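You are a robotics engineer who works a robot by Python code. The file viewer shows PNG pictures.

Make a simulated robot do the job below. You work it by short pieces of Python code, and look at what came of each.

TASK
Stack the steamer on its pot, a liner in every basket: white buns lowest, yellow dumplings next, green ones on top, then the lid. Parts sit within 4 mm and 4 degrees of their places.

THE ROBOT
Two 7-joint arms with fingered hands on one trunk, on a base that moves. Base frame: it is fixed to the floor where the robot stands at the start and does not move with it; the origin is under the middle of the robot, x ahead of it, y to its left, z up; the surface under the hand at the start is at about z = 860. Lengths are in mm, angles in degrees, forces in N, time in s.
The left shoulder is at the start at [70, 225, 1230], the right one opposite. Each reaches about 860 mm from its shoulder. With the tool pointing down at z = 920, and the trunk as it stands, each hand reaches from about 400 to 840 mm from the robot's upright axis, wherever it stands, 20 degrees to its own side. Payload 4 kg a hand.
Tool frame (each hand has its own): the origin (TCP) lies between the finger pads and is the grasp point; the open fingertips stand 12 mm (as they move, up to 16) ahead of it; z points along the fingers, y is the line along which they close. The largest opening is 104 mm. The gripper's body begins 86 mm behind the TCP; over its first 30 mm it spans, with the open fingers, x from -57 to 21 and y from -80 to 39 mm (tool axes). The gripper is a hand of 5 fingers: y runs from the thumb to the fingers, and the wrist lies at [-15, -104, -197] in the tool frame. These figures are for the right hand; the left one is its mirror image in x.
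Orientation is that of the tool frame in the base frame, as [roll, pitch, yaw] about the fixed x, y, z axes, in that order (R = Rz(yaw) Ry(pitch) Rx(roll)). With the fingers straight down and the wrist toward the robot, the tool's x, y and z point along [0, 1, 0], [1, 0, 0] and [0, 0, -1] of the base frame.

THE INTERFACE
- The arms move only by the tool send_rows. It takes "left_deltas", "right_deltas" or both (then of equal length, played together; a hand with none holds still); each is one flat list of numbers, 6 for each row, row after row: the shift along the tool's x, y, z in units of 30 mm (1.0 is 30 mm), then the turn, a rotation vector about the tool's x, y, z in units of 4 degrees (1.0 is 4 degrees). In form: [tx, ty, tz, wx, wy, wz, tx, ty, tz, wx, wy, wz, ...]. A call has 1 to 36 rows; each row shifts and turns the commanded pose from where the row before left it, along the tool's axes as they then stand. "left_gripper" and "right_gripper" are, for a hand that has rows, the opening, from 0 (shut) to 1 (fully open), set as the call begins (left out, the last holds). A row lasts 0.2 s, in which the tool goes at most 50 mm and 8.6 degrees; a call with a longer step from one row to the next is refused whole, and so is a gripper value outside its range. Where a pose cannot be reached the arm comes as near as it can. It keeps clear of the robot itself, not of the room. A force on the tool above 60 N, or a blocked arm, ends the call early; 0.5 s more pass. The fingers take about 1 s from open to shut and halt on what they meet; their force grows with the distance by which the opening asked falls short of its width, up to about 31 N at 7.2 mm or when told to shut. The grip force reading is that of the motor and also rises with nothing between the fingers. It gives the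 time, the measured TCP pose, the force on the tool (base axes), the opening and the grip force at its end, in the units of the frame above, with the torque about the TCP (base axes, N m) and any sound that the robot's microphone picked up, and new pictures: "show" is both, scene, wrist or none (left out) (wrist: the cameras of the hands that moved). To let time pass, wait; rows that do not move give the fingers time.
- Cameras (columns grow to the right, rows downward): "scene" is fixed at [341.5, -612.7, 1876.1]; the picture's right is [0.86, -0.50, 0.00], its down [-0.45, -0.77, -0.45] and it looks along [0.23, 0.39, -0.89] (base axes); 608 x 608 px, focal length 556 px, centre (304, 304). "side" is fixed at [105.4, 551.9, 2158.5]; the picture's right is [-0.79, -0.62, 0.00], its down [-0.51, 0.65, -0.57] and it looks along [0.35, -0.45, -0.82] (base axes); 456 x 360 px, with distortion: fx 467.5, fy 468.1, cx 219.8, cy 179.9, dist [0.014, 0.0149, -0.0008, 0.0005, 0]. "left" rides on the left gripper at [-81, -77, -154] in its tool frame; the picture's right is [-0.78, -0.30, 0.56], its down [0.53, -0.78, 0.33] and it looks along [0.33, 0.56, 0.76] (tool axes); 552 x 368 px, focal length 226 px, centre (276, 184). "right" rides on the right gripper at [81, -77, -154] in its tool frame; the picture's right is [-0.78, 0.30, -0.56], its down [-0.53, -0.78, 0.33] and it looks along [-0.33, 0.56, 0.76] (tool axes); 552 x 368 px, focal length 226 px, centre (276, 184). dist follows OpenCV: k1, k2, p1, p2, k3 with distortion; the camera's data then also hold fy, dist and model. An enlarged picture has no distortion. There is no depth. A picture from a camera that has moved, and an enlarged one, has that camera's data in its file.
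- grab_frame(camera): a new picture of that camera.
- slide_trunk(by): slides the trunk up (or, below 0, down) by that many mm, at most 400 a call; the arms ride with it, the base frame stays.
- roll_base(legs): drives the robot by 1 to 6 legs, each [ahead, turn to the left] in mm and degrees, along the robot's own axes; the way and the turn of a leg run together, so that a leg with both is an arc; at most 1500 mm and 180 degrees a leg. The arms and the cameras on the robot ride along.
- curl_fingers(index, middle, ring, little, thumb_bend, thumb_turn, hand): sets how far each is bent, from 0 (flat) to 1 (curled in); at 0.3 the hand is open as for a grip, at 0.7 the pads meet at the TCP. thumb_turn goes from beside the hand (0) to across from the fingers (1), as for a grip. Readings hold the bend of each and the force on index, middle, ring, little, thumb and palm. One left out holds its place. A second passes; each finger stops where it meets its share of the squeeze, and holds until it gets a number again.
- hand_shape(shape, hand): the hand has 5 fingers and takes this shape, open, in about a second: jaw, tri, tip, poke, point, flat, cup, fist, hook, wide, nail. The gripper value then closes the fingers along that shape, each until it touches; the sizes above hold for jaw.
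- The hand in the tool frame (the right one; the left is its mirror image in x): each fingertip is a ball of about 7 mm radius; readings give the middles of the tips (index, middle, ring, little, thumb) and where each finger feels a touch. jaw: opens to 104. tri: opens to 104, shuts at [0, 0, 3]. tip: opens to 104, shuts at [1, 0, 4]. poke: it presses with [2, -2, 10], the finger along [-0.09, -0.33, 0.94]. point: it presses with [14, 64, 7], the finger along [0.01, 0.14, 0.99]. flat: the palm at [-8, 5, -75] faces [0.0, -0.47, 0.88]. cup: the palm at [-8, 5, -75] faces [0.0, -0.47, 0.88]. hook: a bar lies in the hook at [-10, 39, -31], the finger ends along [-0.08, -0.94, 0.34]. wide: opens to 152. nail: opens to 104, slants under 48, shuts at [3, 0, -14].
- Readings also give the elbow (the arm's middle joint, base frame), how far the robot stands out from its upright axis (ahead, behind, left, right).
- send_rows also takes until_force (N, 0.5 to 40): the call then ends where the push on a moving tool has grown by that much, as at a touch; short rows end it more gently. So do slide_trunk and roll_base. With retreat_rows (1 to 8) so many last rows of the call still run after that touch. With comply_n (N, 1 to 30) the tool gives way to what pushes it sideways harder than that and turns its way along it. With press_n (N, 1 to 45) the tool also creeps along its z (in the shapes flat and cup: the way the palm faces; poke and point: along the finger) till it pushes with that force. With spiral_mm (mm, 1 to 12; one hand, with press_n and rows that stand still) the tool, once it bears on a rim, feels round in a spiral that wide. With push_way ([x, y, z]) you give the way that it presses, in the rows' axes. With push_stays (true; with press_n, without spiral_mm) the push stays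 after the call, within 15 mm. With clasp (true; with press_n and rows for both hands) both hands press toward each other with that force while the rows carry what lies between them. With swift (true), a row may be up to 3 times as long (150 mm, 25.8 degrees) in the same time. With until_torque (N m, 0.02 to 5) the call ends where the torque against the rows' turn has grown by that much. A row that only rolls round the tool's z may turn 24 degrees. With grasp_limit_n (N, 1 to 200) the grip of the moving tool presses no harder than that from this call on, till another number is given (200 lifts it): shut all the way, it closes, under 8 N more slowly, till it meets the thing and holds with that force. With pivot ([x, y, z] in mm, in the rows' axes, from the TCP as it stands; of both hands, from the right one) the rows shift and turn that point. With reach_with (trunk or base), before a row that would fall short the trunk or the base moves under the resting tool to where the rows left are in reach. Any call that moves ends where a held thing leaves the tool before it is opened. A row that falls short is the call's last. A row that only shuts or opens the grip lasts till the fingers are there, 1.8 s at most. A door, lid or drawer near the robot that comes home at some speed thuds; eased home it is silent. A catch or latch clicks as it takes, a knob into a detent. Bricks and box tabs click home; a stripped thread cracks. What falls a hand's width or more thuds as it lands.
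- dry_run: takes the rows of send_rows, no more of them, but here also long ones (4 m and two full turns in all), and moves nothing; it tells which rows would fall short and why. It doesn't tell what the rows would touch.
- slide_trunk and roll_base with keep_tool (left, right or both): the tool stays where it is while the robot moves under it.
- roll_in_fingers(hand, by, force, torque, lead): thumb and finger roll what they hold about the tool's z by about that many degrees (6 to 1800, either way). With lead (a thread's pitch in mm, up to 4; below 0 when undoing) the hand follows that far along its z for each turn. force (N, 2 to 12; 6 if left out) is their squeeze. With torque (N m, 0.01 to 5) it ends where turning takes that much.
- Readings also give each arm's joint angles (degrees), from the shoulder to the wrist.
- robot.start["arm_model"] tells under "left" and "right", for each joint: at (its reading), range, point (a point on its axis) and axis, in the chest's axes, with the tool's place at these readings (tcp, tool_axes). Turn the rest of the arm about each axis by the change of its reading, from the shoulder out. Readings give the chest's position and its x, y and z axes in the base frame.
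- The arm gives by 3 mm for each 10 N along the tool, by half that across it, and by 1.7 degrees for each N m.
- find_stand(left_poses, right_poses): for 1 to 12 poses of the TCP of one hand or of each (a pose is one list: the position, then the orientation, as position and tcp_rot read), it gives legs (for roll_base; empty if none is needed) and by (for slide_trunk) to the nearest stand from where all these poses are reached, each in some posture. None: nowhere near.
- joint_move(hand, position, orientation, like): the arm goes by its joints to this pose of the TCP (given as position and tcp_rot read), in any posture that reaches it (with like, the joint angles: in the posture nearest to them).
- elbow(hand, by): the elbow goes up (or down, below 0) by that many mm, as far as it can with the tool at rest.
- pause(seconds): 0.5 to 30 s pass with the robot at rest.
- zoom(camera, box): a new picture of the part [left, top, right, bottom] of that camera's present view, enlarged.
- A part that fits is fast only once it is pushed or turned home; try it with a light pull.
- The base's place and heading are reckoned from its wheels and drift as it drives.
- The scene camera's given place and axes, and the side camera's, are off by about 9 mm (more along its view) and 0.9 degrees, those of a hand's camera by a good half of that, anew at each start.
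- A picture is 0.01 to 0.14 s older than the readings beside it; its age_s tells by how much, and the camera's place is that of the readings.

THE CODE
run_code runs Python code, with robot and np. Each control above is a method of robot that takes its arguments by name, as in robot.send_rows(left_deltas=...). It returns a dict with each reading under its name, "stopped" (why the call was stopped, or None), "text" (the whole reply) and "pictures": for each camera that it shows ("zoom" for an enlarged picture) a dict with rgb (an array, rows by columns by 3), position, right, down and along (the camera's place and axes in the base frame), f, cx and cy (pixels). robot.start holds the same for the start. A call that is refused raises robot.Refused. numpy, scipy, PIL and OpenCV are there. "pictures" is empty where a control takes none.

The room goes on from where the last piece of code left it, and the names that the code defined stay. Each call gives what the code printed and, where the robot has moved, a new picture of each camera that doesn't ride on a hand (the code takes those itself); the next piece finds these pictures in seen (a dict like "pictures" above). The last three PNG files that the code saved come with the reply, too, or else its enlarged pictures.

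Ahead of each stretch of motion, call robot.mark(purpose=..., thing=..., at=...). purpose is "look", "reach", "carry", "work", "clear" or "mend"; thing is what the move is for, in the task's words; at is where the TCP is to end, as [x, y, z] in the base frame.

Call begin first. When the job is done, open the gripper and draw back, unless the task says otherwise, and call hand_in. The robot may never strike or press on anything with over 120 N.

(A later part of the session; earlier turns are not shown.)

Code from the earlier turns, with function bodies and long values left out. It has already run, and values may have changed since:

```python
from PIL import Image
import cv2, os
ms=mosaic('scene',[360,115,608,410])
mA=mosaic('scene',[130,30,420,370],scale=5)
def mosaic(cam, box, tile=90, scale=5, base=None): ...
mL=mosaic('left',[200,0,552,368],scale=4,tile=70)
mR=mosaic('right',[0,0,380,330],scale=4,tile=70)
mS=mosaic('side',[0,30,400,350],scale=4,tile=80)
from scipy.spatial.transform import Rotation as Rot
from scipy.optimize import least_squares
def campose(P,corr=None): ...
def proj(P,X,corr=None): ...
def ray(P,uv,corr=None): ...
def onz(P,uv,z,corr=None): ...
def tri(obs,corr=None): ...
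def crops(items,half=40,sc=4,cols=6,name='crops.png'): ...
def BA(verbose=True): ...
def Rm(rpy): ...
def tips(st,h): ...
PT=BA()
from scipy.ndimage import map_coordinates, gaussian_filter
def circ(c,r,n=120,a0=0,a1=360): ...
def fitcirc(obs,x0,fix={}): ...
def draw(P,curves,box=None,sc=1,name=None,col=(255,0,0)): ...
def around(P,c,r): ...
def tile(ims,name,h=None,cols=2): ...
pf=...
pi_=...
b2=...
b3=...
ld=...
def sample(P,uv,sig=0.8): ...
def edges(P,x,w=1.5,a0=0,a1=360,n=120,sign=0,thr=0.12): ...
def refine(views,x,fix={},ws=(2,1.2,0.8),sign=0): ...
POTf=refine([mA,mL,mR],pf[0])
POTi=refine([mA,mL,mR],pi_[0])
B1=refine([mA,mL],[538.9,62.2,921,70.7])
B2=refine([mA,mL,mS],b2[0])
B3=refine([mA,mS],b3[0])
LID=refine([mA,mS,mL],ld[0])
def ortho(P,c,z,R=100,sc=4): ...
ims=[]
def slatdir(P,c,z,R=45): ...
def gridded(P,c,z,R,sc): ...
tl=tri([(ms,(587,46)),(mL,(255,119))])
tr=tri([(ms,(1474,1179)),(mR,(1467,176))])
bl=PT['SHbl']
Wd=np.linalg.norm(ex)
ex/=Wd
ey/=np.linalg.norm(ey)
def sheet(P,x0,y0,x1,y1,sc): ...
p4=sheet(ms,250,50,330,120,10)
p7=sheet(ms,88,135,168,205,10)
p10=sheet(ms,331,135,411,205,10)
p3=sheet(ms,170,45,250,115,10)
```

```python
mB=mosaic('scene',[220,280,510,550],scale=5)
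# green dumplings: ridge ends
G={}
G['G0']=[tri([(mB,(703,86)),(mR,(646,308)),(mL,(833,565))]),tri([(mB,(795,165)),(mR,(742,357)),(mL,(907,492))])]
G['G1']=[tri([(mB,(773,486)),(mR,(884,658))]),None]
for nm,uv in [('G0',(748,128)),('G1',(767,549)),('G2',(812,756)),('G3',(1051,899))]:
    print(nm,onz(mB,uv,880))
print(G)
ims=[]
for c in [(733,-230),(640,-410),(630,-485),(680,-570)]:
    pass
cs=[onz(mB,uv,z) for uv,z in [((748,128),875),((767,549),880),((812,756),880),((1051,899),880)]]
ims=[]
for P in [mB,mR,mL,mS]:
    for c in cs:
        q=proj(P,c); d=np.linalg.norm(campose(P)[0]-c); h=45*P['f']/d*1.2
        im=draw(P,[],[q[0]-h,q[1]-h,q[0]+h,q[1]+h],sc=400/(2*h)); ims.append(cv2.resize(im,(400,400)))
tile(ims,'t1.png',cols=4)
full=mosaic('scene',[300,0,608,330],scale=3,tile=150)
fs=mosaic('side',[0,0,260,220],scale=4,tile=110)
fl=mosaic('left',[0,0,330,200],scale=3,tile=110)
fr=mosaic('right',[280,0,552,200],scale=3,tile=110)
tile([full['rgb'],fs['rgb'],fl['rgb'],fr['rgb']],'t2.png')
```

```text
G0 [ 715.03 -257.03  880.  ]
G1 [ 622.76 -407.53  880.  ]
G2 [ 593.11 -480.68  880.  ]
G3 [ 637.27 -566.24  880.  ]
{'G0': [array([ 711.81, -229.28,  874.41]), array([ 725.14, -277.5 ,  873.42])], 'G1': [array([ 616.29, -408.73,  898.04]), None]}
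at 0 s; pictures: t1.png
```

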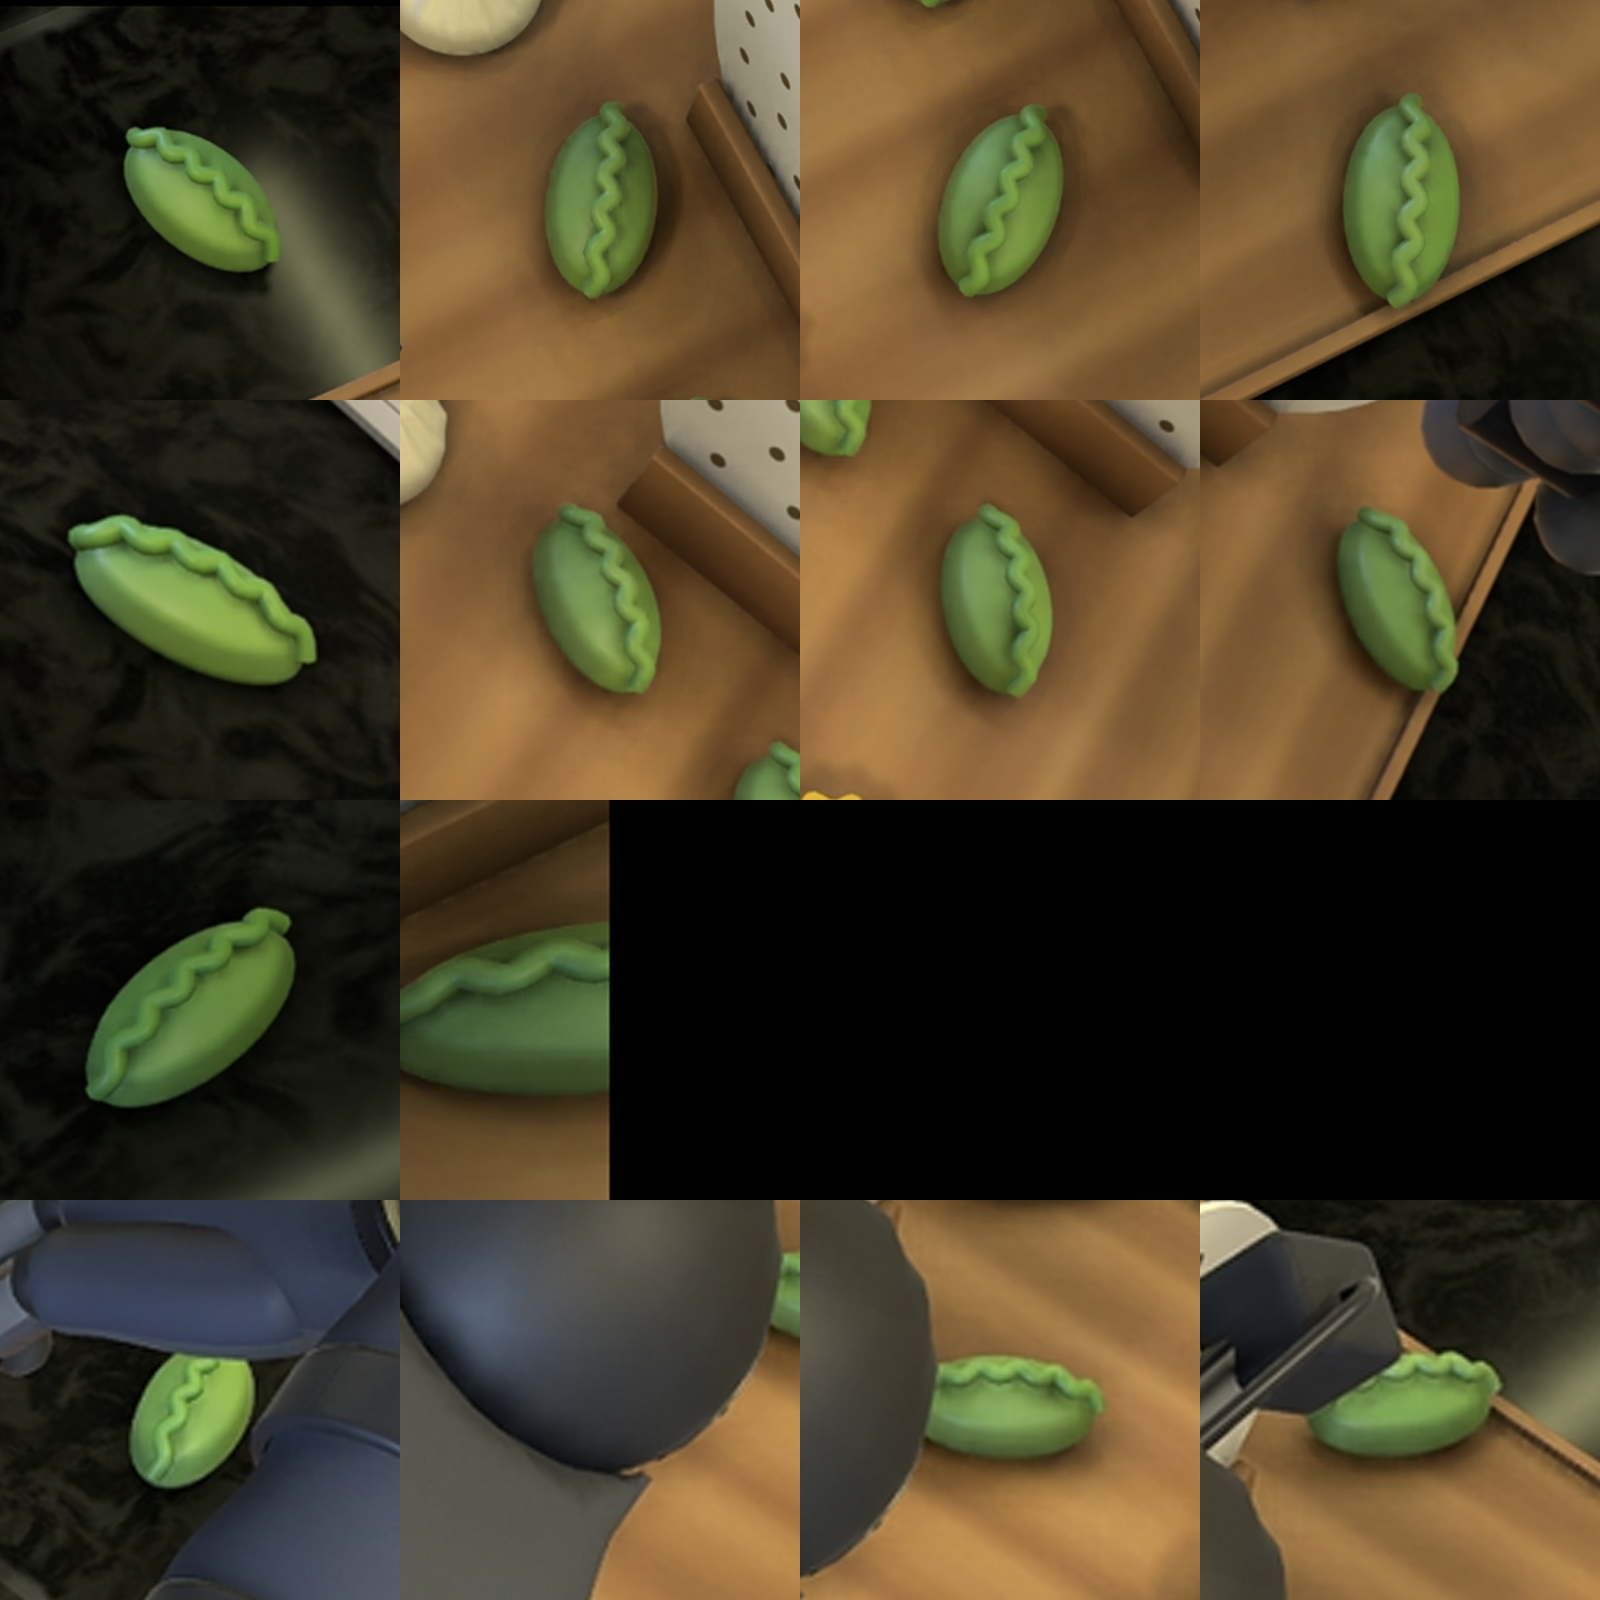

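```python
print(os.listdir('.')[-5:], len(os.listdir('.')))
tile([full['rgb'],fs['rgb'],fl['rgb'],fr['rgb']],'over.png')
```

```text
['printed.txt', 'mA.png', 'mS.png', 'pics', 't1.png'] 18
at 0 s; pictures: none, as the robot has not moved
```

```python
print(Image.open('over.png').size)
tile([full['rgb'],fs['rgb']],'o1.png')
tile([fl['rgb'],fr['rgb']],'o2.png',cols=1)
Image.fromarray(full['rgb']).save('o3.png')
```

```text
(2080, 1980)
at 0 s; pictures: o2.png, o3.png
```

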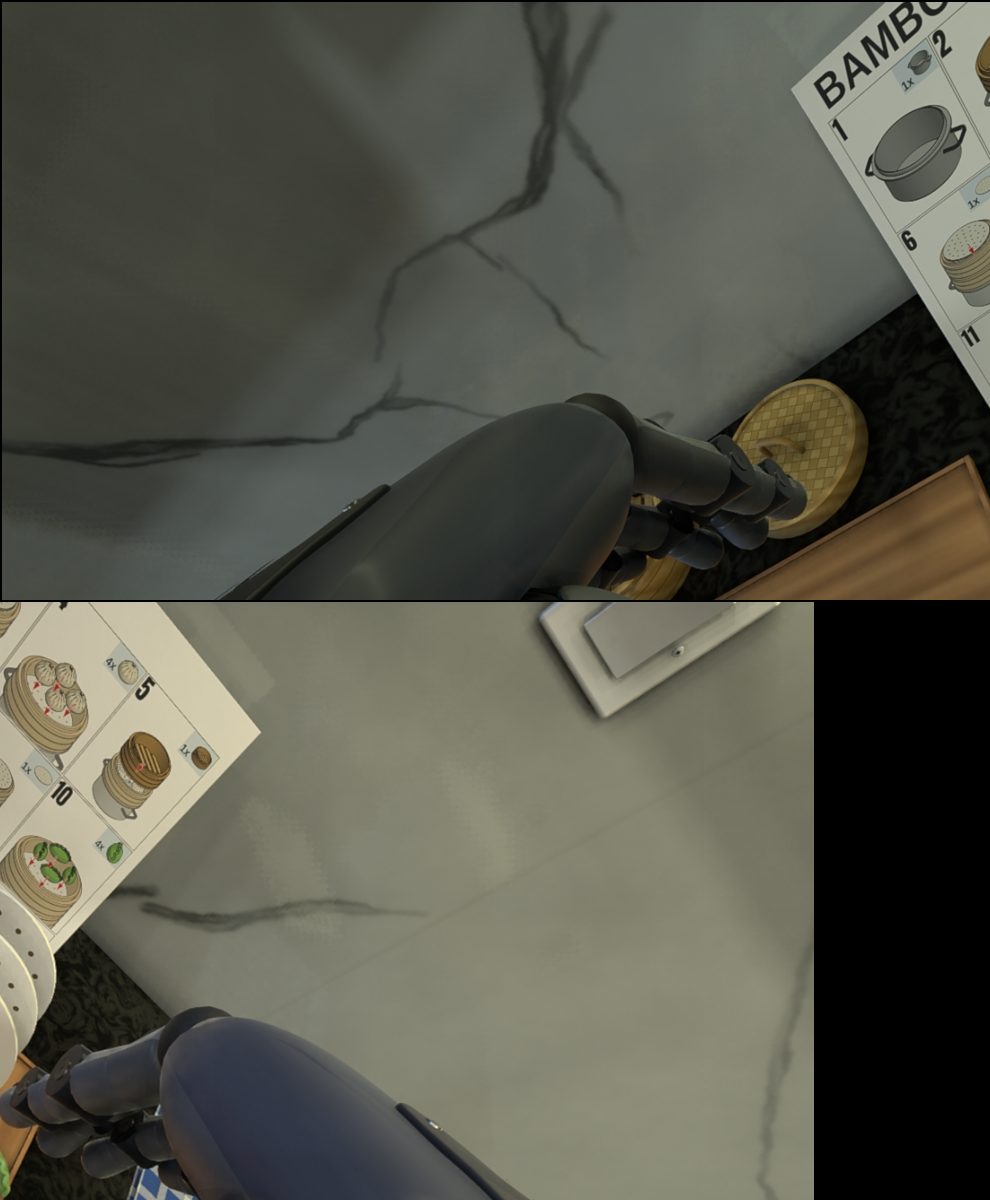

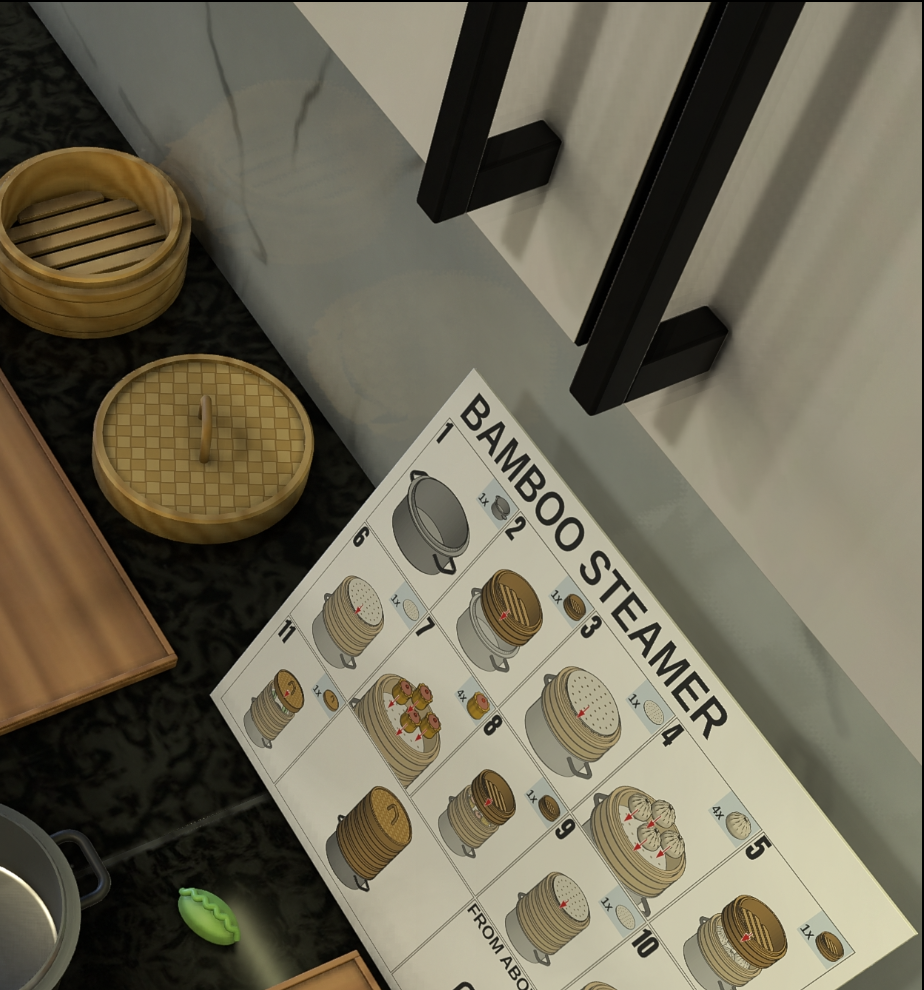

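```python
w1=onz(full,(29,3),863);w2=onz(full,(380,485),863);print('wall',w1,w2,np.degrees(np.arctan2(*(w1-w2)[[1,0]])))
for z in [1350,1400,1450,1500,1550,1600]:
    print(z,'cab edge',onz(full,(294,3),z),onz(full,(921,764),z),'handle',onz(full,(436,222),z),'hood',onz(mS,(706,133),z),onz(mS,(0,585),z))
# liners: vertical discs
def disc(p,r,n=120,off=0):
    a=np.radians(p[3]);t=np.radians(p[4])
    nrm=np.array([np.cos(a)*np.cos(t),np.sin(a)*np.cos(t),-np.sin(t)]);u=np.array([-np.sin(a),np.cos(a),0]);v=np.cross(nrm,u)
    th=np.linspace(0,2*np.pi,n)[:,None]
    return np.array(p[:3])+off*nrm+r*(np.cos(th)*u+np.sin(th)*v),nrm,u,v
def fitdisc(obs,p0):
    def res(p):
        _,nrm,u,v=disc(p,1); r=[]
        for P,uv in obs:
            t,d=ray(P,np.array(uv,float)); X=t+d*(((p[:3]-t)@nrm)/(d@nrm))[:,None]
            r+=list(np.linalg.norm(X-p[:3],axis=1)-p[5])
        return np.array(r)
    s=least_squares(res,np.array(p0,float));return s.x,s.fun
cB=draw(mB,[],[800,250,1300,780],sc=1.9); cR=draw(mR,[],[850,330,1230,720],sc=2.5); 
tile([cB,cR],'o1.png')
tile([draw(mL,[],[1100,0,1408,440],sc=2.2),draw(mS,[],[930,180,1180,380],sc=4)],'o2.png')
```

```text
wall [1110.6   633.49  863.  ] [1048.52   -4.44  863.  ] 84.44165003663277
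1350 cab edge [ 857.76  -26.61 1350.  ] [ 807.76 -507.8  1350.  ] handle [ 825.42 -184.26 1350.  ] hood [ 749.63 -102.17 1350.  ] [ 807.48  389.46 1350.  ]
1400 cab edge [ 809.7  -81.4 1400. ] [ 764.36 -517.78 1400.  ] handle [ 780.37 -224.37 1400.  ] hood [ 709.6   -61.79 1400.  ] [ 763.86  399.31 1400.  ]
1450 cab edge [ 761.65 -136.19 1450.  ] [ 720.96 -527.77 1450.  ] handle [ 735.32 -264.48 1450.  ] hood [ 669.58  -21.41 1450.  ] [ 720.25  409.16 1450.  ]
1500 cab edge [ 713.59 -190.98 1500.  ] [ 677.56 -537.76 1500.  ] handle [ 690.28 -304.6  1500.  ] hood [ 629.56   18.97 1500.  ] [ 676.63  419.   1500.  ]
1550 cab edge [ 665.53 -245.78 1550.  ] [ 634.15 -547.75 1550.  ] handle [ 645.23 -344.71 1550.  ] hood [ 589.53   59.36 1550.  ] [ 633.01  428.85 1550.  ]
1600 cab edge [ 617.47 -300.57 1600.  ] [ 590.75 -557.74 1600.  ] handle [ 600.18 -384.82 1600.  ] hood [ 549.51   99.74 1600.  ] [ 589.39  438.7  1600.  ]
at 0 s; pictures: o1.png, o2.png
```

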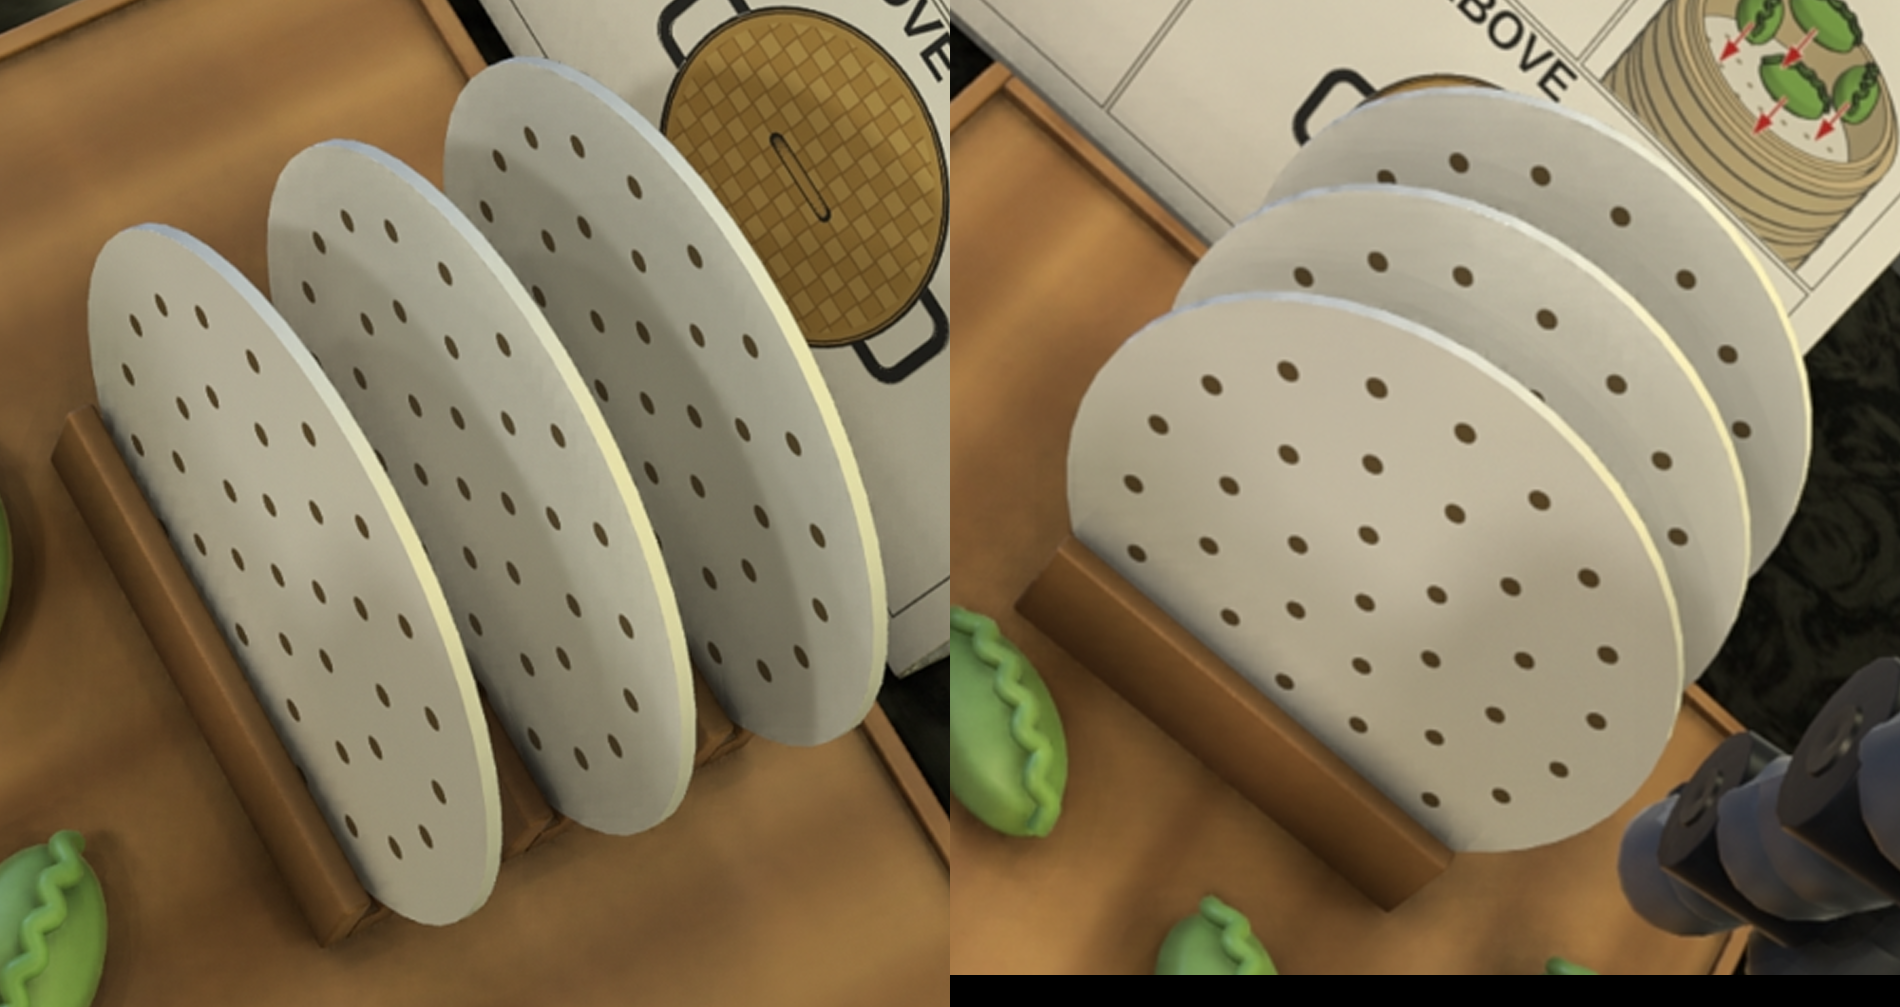

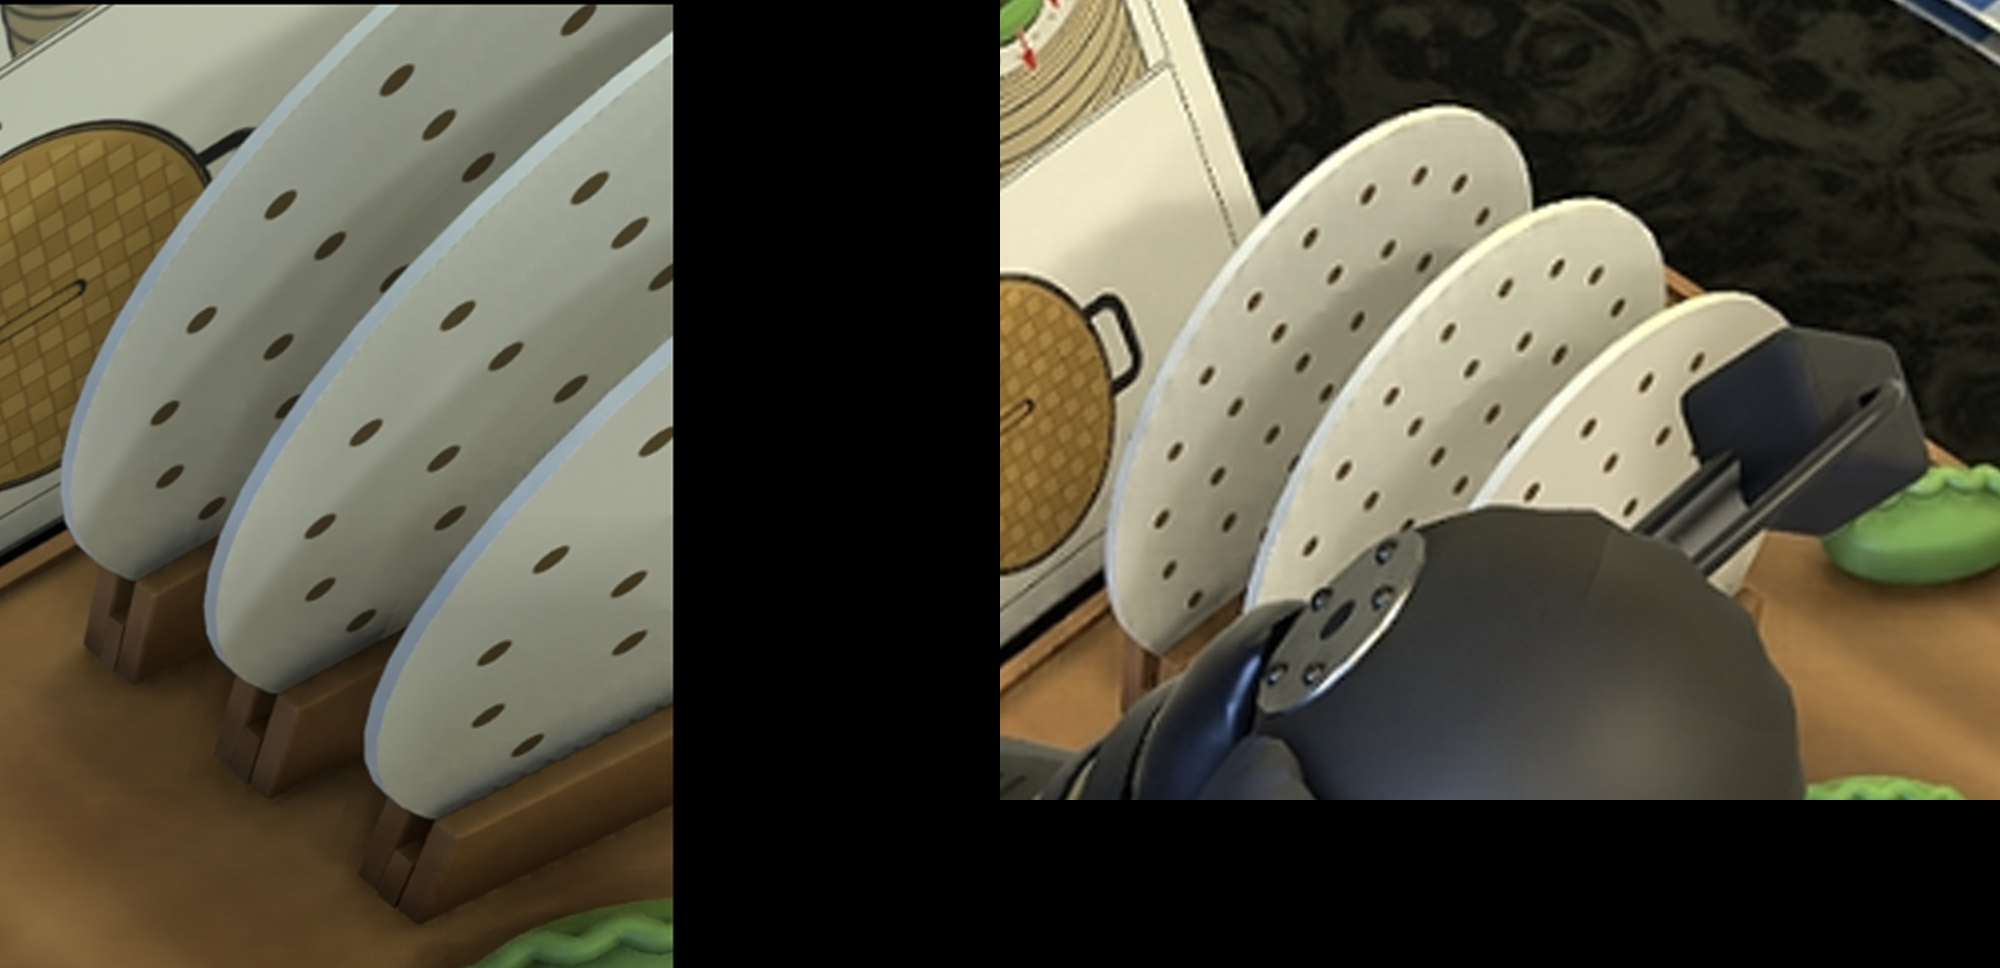

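```python
from scipy.ndimage import label, center_of_mass, grey_closing
def holes(P,box,k=21,thr=0.25,amin=8,amax=600):
    b=[max(0,int(v)) for v in box]; g=P['rgb'][b[1]:b[3],b[0]:b[2]].astype(np.float32).mean(2)
    bg=grey_closing(g,size=(k,k)); d=(bg-g)/np.maximum(bg,1)
    L,n=label((d>thr)&(bg>60)); out=[]
    for i in range(1,n+1):
        m=L==i
        if amin<m.sum()<amax:
            cy,cx=center_of_mass(m*d); out.append((cx+b[0]+.5,cy+b[1]+.5))
    return np.array(out)
def pattern(a,ph):
    pts=[(0,0)]
    for k in(1,2,3):
        for j in range(6*k): t=np.radians(ph)+2*np.pi*j/(6*k); pts.append((a*k*np.cos(t),a*k*np.sin(t)))
    return np.array(pts)
hB=holes(mB,[830,270,1280,750]);hR=holes(mR,[890,360,1200,680]);hL=holes(mL,[1120,3,1405,380],k=25);hS=holes(mS,[950,200,1130,340],k=11,amin=3)
sB=lambda p:(800+p[0]/1.9,250+p[1]/1.9); sR=lambda p:(850+(p[0]-950)/2.5,330+p[1]/2.5)
pairs=[((278,575),(1365,602)),((405,626),(1588,577)),((309,434),(1465,433)),((136,325),(1158,424)),((395,847),(1501,796)),((432,718),(1607,655))]
Xs=np.array([tri([(mB,sB(a)),(mR,sR(b))]) for a,b in pairs]); print(Xs, np.linalg.norm(Xs-Xs[0],axis=1))
def linerpts(p):
    _,nrm,u,v=disc(p,1); q=pattern(p[6],p[5]); return p[:3]+q[:,:1]*u+q[:,1:]*v
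def fitliner(p0,views,gates=(8,5,3,2),fixa=None):
    p=np.array(p0,float)
    for g in gates:
        X=linerpts(p); M=[]
        for P,h in views:
            q=proj(P,X); D=np.linalg.norm(q[:,None]-h[None],axis=2); j=D.argmin(1); ok=D.min(1)<g
            M.append((P,np.where(ok)[0],h[j[ok]]))
        def res(p):
            X=linerpts(p); r=[(proj(P,X[i])-h).ravel() for P,i,h in M if len(i)]
            if fixa: r.append([(p[6]-fixa)*100])
            return np.concatenate(r)
        s=least_squares(res,p,loss='soft_l1'); p=s.x
    return p,[len(m[1]) for m in M],np.sqrt(np.mean(s.fun**2))
d=Xs[1]-Xs[0]; ph=np.degrees(np.arctan2(d[2],d[1])); print(ph)
L1=fitliner([*Xs[0],-5.8,0,ph,np.linalg.norm(d)/3],[(mB,hB),(mR,hR),(mL,hL),(mS,hS)]);print(L1)
Ls=[L1]
for c in [(508,503),(694,416)]:
    best=None
    for off in np.arange(25,100,1.):
        for dy in(-1,0,1):
            p=L1[0].copy(); p[:3]+=off*np.array([np.cos(-.1),np.sin(-.1),0])+[0,dy,0]
            q=proj(mB,linerpts(p)); sc=np.minimum(np.linalg.norm(q[:,None]-hB[None],axis=2).min(1),6).sum()
            if off>(Ls[-1][0][0]-L1[0][0]+20) and off<(Ls[-1][0][0]-L1[0][0]+55) and (best is None or sc<best[0]): best=(sc,p)
    Ls.append(fitliner(best[1],[(mB,hB),(mR,hR),(mL,hL),(mS,hS)],gates=(5,4,3,2)));print(Ls[-1])
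cv=[]
for L in Ls: cv+=[linerpts(L[0]),disc(L[0],68)[0]]
tile([draw(mB,cv,[800,250,1300,780],sc=1.9),draw(mR,cv,[850,330,1230,720],sc=2.5)],'o1.png')
```

```text
[[ 659.99 -453.28  939.25]
 [ 658.04 -480.29  986.21]
 [ 661.89 -444.11  992.82]
 [ 665.56 -399.27  939.34]
 [ 654.33 -503.85  920.48]
 [ 656.42 -494.61  973.85]] [ 0.   54.21 54.38 54.3  54.24 54.02]
119.90328795025064
(array([ 659.88, -453.33,  939.23,   -5.96,    1.18,  120.03,   18.08]), [33, 33, 7, 7], np.float64(0.2498027180069173))
(array([ 699.67, -457.48,  939.61,   -5.99,    1.05,  120.01,   18.08]), [33, 7, 10, 18], np.float64(0.38258218390534504))
(array([ 739.47, -461.59,  939.79,   -5.96,    1.11,  120.05,   18.08]), [29, 8, 12, 23], np.float64(0.3428846614230241))
at 0 s; pictures: o1.png
```

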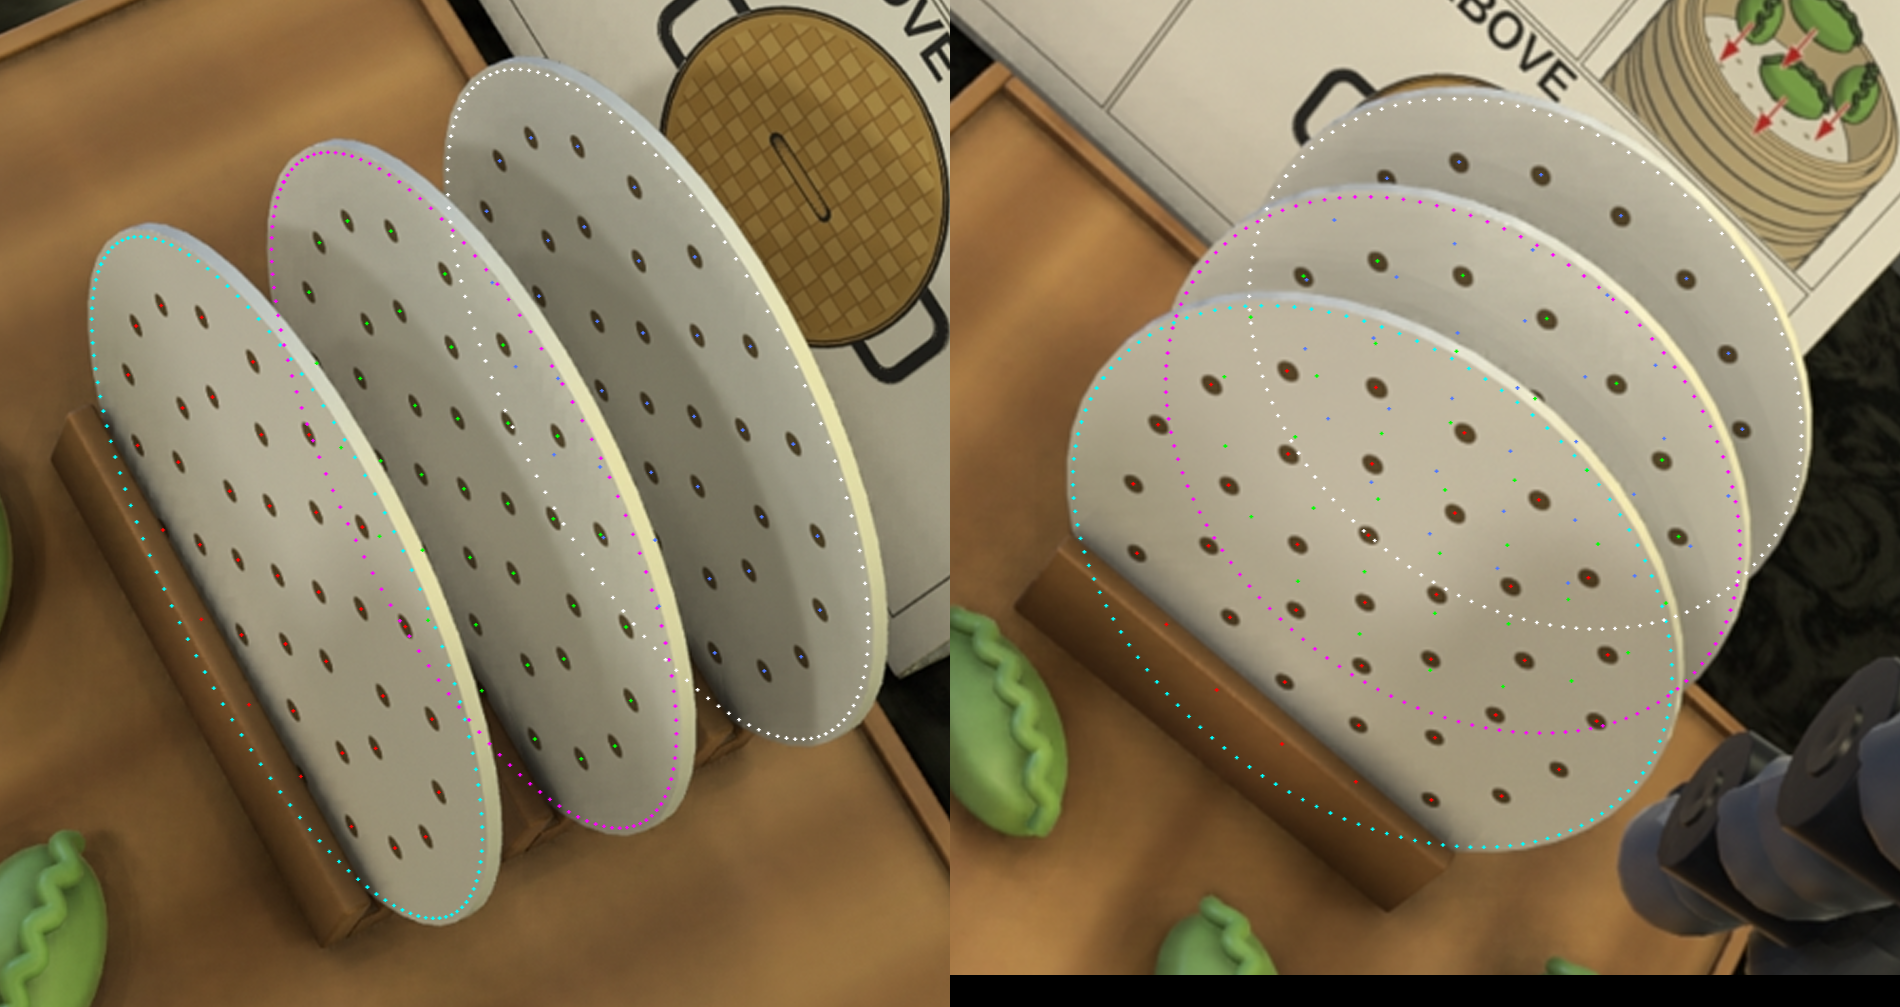

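```python
AM=robot.start['arm_model']
def Rz(a): return Rot.from_euler('z',a,degrees=True).as_matrix()
R0=np.array([[0,1,0],[1,0,0],[0,0,-1.]])
def RT(psi,tilt=0,side=0):
    # heading psi; tilt>0: fingers point forward (along heading); side: turn about tool y
    return Rz(psi)@Rot.from_euler('y',-tilt,degrees=True).as_matrix()@R0@Rot.from_euler('y',side,degrees=True).as_matrix()
def rpy(R): return Rot.from_matrix(R).as_euler('xyz',degrees=True)
def fk(h,q,full=False):
    m=AM[h];R=np.eye(3);t=np.zeros(3);pts=[];axs=[]
    for i in range(7):
        p=np.array(m['point'][i]);a=np.array(m['axis'][i]);a=a/np.linalg.norm(a)
        pts.append(R@p+t);axs.append(R@a)
        Ri=Rot.from_rotvec(a*np.radians(q[i]-m['at'][i])).as_matrix()
        t=t+R@(p-Ri@p);R=R@Ri
    P=R@np.array(m['tcp'])+t;Q=R@np.array(m['tool_axes']).T
    return (P,Q,np.array(pts),np.array(axs)) if full else (P,Q)
def ik(h,P,R,q0,chest=(-.5,.2,1229.2),yaw=0,it=60,center=0.15):
    lim=np.array(AM[h]['range']);q=np.array(q0,float);mid=lim.mean(1);half=(lim[:,1]-lim[:,0])/2
    P=Rz(-yaw)@(np.array(P,float)-chest);R=Rz(-yaw)@R
    for k in range(it):
        p,r,pts,axs=fk(h,q,True)
        e=np.r_[(P-p)/300,Rot.from_matrix(R@r.T).as_rotvec()]
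        J=np.vstack([np.cross(axs,p-pts).T/300,axs.T])
        Ji=J.T@np.linalg.inv(J@J.T+1e-3*np.eye(6))
        u=(q-mid)/half; g=-center*u**5*(k<it-8)
        dq=Ji@e+(np.eye(7)-Ji@J)@g
        dq*=min(1,0.4/max(1e-9,np.abs(dq).max()))
        q=np.clip(q+np.degrees(dq),lim[:,0]+1,lim[:,1]-1)
    p,r,pts,axs=fk(h,q,True)
    err=np.linalg.norm(P-p)+np.degrees(np.linalg.norm(Rot.from_matrix(R@r.T).as_rotvec()))
    return q,err,np.min(np.minimum(q-lim[:,0],lim[:,1]-q)),Rz(yaw)@pts[3]+chest
C=np.array([553.1,-185.3]);PY=-4.2
def rep(h,nm,P,psis,tilt=0,**k):
    q0=AM[h]['at'];print(h,nm,P)
    for ps in psis:
        q,e,mg,el=ik(h,P,RT(ps,tilt),q0,**k);print('   ',ps,np.round(q),'err %.1f margin %.0f'%(e,mg),np.round(el))
rep('right','basket1',[553,-185,960],[-50,-25,0,41,80,110,131])
rep('right','basket3',[553,-185,1050],[-50,-25,0,41,80,110,131])
rep('right','W3',[410,-498,880],[-25,0,41,80,110])
rep('right','liner1',[660,-453,995],[-6]);rep('right','liner3',[740,-461,995],[-6]);rep('right','liner3 up',[740,-461,1100],[-6])
rep('right','liner place',[515,-205,1010],[25.8],tilt=60);rep('right','liner place',[550,-228,1010],[85.8],tilt=60)
rep('right','liner place3',[515,-205,1100],[25.8],tilt=60);rep('right','liner place3',[550,-228,1100],[85.8],tilt=60)
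rep('left','B1',[460,62,900],[20,0,-20]);rep('left','B2',[478,242,900],[20,0,-20])
rep('left','place',[553,-107,965],[-70,-88,-108]);rep('left','place3',[480,-160,1055],[0,-20,-40])
```

```text
right basket1 [553, -185, 960]
    -50 [-65. 146.  51. 105.  70. -79. 132.] err 78.4 margin 1 [ 330. -396. 1337.]
    -25 [-65. 146.  47. 111.  58. -65. 115.] err 23.7 margin 1 [ 330. -397. 1336.]
    0 [ 54.  46. -59. 113.  38. -82.  57.] err 0.0 margin 31 [ 273. -449. 1096.]
    41 [ 48.  48. -47. 105.  64. -68.   3.] err 0.0 margin 39 [ 252. -459. 1085.]
    80 [ 56.  44. -51.  88.  92. -76. -47.] err 0.0 margin 39 [ 284. -441. 1102.]
    110 [ 68.  38. -64.  72. 106. -89. -79.] err 0.0 margin 26 [ 324. -413. 1135.]
    131 [  76.   32.  -76.   62.  112.  -98. -100.] err 0.0 margin 17 [ 351. -384. 1162.]
right basket3 [553, -185, 1050]
    -50 [-65. 146.  61. 106.  75. -89. 123.] err 27.1 margin 1 [ 329. -395. 1343.]
    -25 [-55. 146.  50. 112.  71. -68. 105.] err 0.1 margin 1 [ 309. -396. 1379.]
    0 [-51. 140.  44. 114.  69. -49.  82.] err 0.0 margin 7 [ 283. -426. 1382.]
    41 [ 64.  50. -52. 106.  74. -74.   7.] err 0.0 margin 38 [ 275. -468. 1141.]
    80 [ 69.  46. -55.  89.  99. -81. -42.] err 0.0 margin 34 [ 300. -449. 1153.]
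    110 [ 79.  39. -67.  74. 113. -93. -74.] err 0.0 margin 22 [ 333. -419. 1186.]
    131 [  86.   33.  -78.   64.  120. -102.  -95.] err 0.0 margin 13 [ 355. -389. 1213.]
right W3 [410, -498, 880]
    -25 [ 31.  97. -65. 116.  34. -40.  80.] err 0.0 margin 28 [  66. -554. 1251.]
    0 [ 29.  99. -66. 109.  59. -19.  36.] err 0.0 margin 35 [  60. -553. 1263.]
    41 [ 48.  93. -78.  93. 132. -38. -69.] err 0.0 margin 32 [  73. -555. 1232.]
    80 [  36.   81.  -55.   76.  126.  -73. -100.] err 0.0 margin 38 [ 119. -548. 1181.]
    110 [  48.   72.  -60.   67.  115.  -94. -121.] err 0.0 margin 21 [ 165. -533. 1157.]
right liner1 [660, -453, 995]
    -6 [ 54.  51. -36.  73.  53. -70.  13.] err 0.0 margin 45 [ 253. -476. 1118.]
right liner3 [740, -461, 995]
    -6 [ 69.  35. -35.  40.  48. -64.  -3.] err 0.0 margin 38 [ 333. -406. 1147.]
right liner3 up [740, -461, 1100]
    -6 [-65. 143.  43.  39. 127. -47.  -1.] err 43.6 margin 1 [ 322. -411. 1331.]
right liner place [515, -205, 1010]
    25.8 [ 44.  74. -83. 123. -76. -42. 137.] err 0.0 margin 21 [ 147. -536. 1151.]
right liner place [550, -228, 1010]
    85.8 [ 34.  30.  -6.  61. 126. -95. -83.] err 0.0 margin 20 [ 245. -390. 1003.]
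right liner place3 [515, -205, 1100]
    25.8 [ 52.  81. -77. 133. -56. -35. 126.] err 0.0 margin 11 [ 130. -547. 1188.]
right liner place3 [550, -228, 1100]
    85.8 [ 37.  32.  -3.  71. 127. -91. -70.] err 0.0 margin 24 [ 256. -399. 1019.]
left B1 [460, 62, 900]
    20 [  93.   19. -118.  118. -133.   86.  -51.] err 0.0 margin 26 [ 387.  318. 1234.]
    0 [  85.   29. -111.  121. -144.   79.  -75.] err 0.0 margin 20 [ 364.  371. 1196.]
    -20 [  75.   38. -100.  122. -147.   68. -103.] err 0.0 margin 17 [ 331.  414. 1157.]
left B2 [478, 242, 900]
    20 [  74.   58.  -99.  125. -148.   79.  -82.] err 0.0 margin 16 [ 252.  495. 1175.]
    0 [  65.   65.  -88.  125. -147.   65. -107.] err 0.0 margin 17 [ 214.  515. 1163.]
    -20 [  67.   69.  -89.  121. -136.   48. -132.] err 0.0 margin 23 [ 196.  526. 1175.]
left place [553, -107, 965]
    -70 [  86.   12.  -96.   79.  -91.   46. -171.] err 20.9 margin 1 [ 395.  272. 1202.]
    -88 [  74.    6.  -75.   66.  -90.   64. -171.] err 73.2 margin 1 [ 388.  242. 1144.]
    -108 [  74.   -7.  -63.   40.  -89.   80. -171.] err 127.2 margin 1 [ 384.  166. 1149.]
left place3 [480, -160, 1055]
    0 [ 109.   -9. -104.   90. -108.   80.  -78.] err 0.0 margin 14 [ 377.  156. 1329.]
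    -20 [ 106.   -2. -101.   95. -113.   70.  -95.] err 0.0 margin 21 [ 387.  194. 1314.]
    -40 [ 102.    3.  -99.   96. -111.   60. -118.] err 0.0 margin 26 [ 393.  226. 1297.]
at 0 s; pictures: none, as the robot has not moved
```

```python
SEEDS={'left':{'cur':[[85,29,-111,100,-120,79,-75],[100,60,-130,90,-90,60,-120],[50,20,-40,80,-120,80,-120]],
               'flip':[[56,44,-51,88,60,-76,50],[70,30,-90,100,40,-76,90],[56,44,-51,88,92,-76,-47],[56,44,-51,88,-60,-76,50]]},
       'right':{'cur':[[56,44,-51,88,92,-76,-47],[54,46,-59,113,38,-82,57],[36,90,-50,100,100,-50,0]],'flip':[[56,44,-51,88,-92,76,130],[54,46,-59,113,-140,82,-120]]}}
def best(h,P,R,br,**k):
    out=[]
    for s in SEEDS[h][br]:
        q,e,mg,el=ik(h,P,R,s,it=40,**k)
        if np.sign(q[5])==np.sign(s[5]): out.append((e>0.5,e if e>0.5 else -mg,q,e,mg,el))
    if not out: return 'none'
    o=min(out,key=lambda o:o[:2]); return '%s e%.0f m%.0f el%s'%(np.round(o[2]).astype(int).tolist(),o[3],o[4],np.round(o[5]).astype(int).tolist())
def u2(a): return np.array([np.cos(np.radians(a)),np.sin(np.radians(a))])
for nm,c,z,psis in [('B1',B1[0][:2],900,[60,45,30,0,-20]),('B2',B2[0][:2],900,[60,45,30,0,-20]),('pl',C,965,[-30,-45,-60,-88,-108])]:
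    for ps in psis:
        P=[*(c-78.5*u2(ps)),z]; print(nm,ps,best('left',P,RT(ps),'cur'),'|',best('left',P,RT(ps),'flip'))
for ps in [-94,-60,-4]: print('lid place',ps,best('left',[*C,1110],RT(ps),'cur'),'|',best('left',[*C,1110],RT(ps),'flip'))
for nm,ps in [('B3',0),('B3',-20),('B3',20)]:
    P=[*(B3[0][:2]-78.5*u2(ps)),897]
    print(nm,ps,robot.find_stand(left_poses=[[*P,180,0,90+ps]])['text'])
print('lid',robot.find_stand(left_poses=[[942,90,905,180,0,90-32.4]])['text'])
print('lid',robot.find_stand(left_poses=[[942,90,905,180,0,90-32.4],[553,-185,1110,180,0,90-94.2]])['text'])
```

```text
B1 60 [93, -4, -117, 85, -104, 95, -29] e0 m19 el[398, 187, 1236] | [82, 0, -105, 85, 63, -106, 146] e0 m9 el[396, 208, 1180]
B1 45 [95, 1, -119, 97, -112, 91, -35] e0 m24 el[399, 215, 1247] | [81, 7, -103, 97, 54, -105, 138] e0 m10 el[394, 245, 1170]
B1 30 [95, 8, -119, 108, -122, 87, -42] e0 m28 el[398, 254, 1248] | [77, 14, -101, 108, 44, -103, 125] e0 m12 el[385, 289, 1153]
B1 0 [88, 28, -114, 122, -143, 78, -73] e0 m21 el[367, 367, 1209] | [67, 33, -92, 122, 29, -88, 91] e0 m22 el[336, 386, 1118]
B1 -20 [79, 43, -104, 123, -146, 64, -103] e0 m18 el[319, 435, 1174] | [65, 44, -88, 123, 33, -70, 67] e0 m21 el[297, 439, 1122]
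B2 60 [94, 26, -119, 104, -117, 91, -37] e0 m24 el[373, 355, 1241] | [78, 31, -99, 104, 50, -105, 134] e0 m10 el[355, 379, 1165]
B2 45 [92, 34, -118, 113, -129, 89, -47] e0 m26 el[352, 397, 1231] | [73, 39, -95, 113, 40, -101, 121] e0 m14 el[327, 417, 1149]
B2 30 [88, 44, -114, 120, -140, 84, -63] e0 m24 el[317, 444, 1211] | [67, 47, -90, 120, 33, -93, 105] e0 m22 el[289, 455, 1138]
B2 0 [74, 65, -99, 125, -147, 62, -103] e0 m17 el[222, 515, 1183] | [62, 65, -84, 125, 33, -65, 72] e0 m19 el[210, 515, 1155]
B2 -20 [77, 72, -101, 119, -132, 42, -134] e0 m25 el[187, 533, 1198] | [63, 72, -85, 119, 48, -46, 41] e0 m25 el[178, 533, 1176]
pl -30 [88, 3, -99, 96, -129, 67, -106] e0 m26 el[399, 226, 1212] | [78, 4, -90, 96, 45, -74, 66] e0 m27 el[393, 230, 1162]
pl -45 [86, 9, -97, 96, -123, 57, -128] e0 m32 el[397, 260, 1204] | [77, 10, -88, 96, 52, -64, 46] e0 m33 el[390, 262, 1158]
pl -60 [95, 11, -108, 91, -103, 39, -151] e0 m21 el[396, 268, 1252] | [78, 13, -87, 91, 66, -56, 21] e0 m36 el[389, 279, 1163]
pl -88 [74, 7, -75, 67, -90, 64, -171] e72 m1 el[388, 244, 1144] | [77, 9, -81, 70, 94, -60, -33] e0 m32 el[390, 257, 1156]
pl -108 [81, -18, -67, 11, -79, 80, -171] e151 m1 el[375, 107, 1191] | [77, -3, -75, 44, 103, -75, -67] e0 m20 el[391, 190, 1161]
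lid place -94 [88, -13, -62, 43, -88, 79, -171] e83 m1 el[387, 134, 1228] | [91, -8, -73, 50, 102, -74, -38] e0 m15 el[393, 160, 1240]
lid place -60 [99, -1, -88, 69, -90, 58, -167] e0 m5 el[395, 198, 1280] | [93, -2, -79, 69, 81, -65, 12] e0 m21 el[398, 195, 1249]
lid place -4 [106, -12, -96, 69, -108, 79, -100] e0 m11 el[376, 139, 1316] | [101, -12, -89, 69, 64, -85, 78] e0 m11 el[383, 140, 1289]
B3 0 legs: [[0.0, 56.3], [270.4, 0.0], [0.0, -86.3]]
by: 0.0
B3 -20 legs: [[0.0, 56.3], [270.4, 0.0], [0.0, -86.3]]
by: 0.0
B3 20 legs: [[0.0, 56.3], [270.4, 0.0], [0.0, -86.3]]
by: 0.0
lid legs: [[0.0, 56.3], [270.4, 0.0], [0.0, -116.3]]
by: 0.0
lid legs: [[0.0, 56.3], [270.4, 0.0], [0.0, -116.3]]
by: 0.0
at 0 s; pictures: scene, side
```

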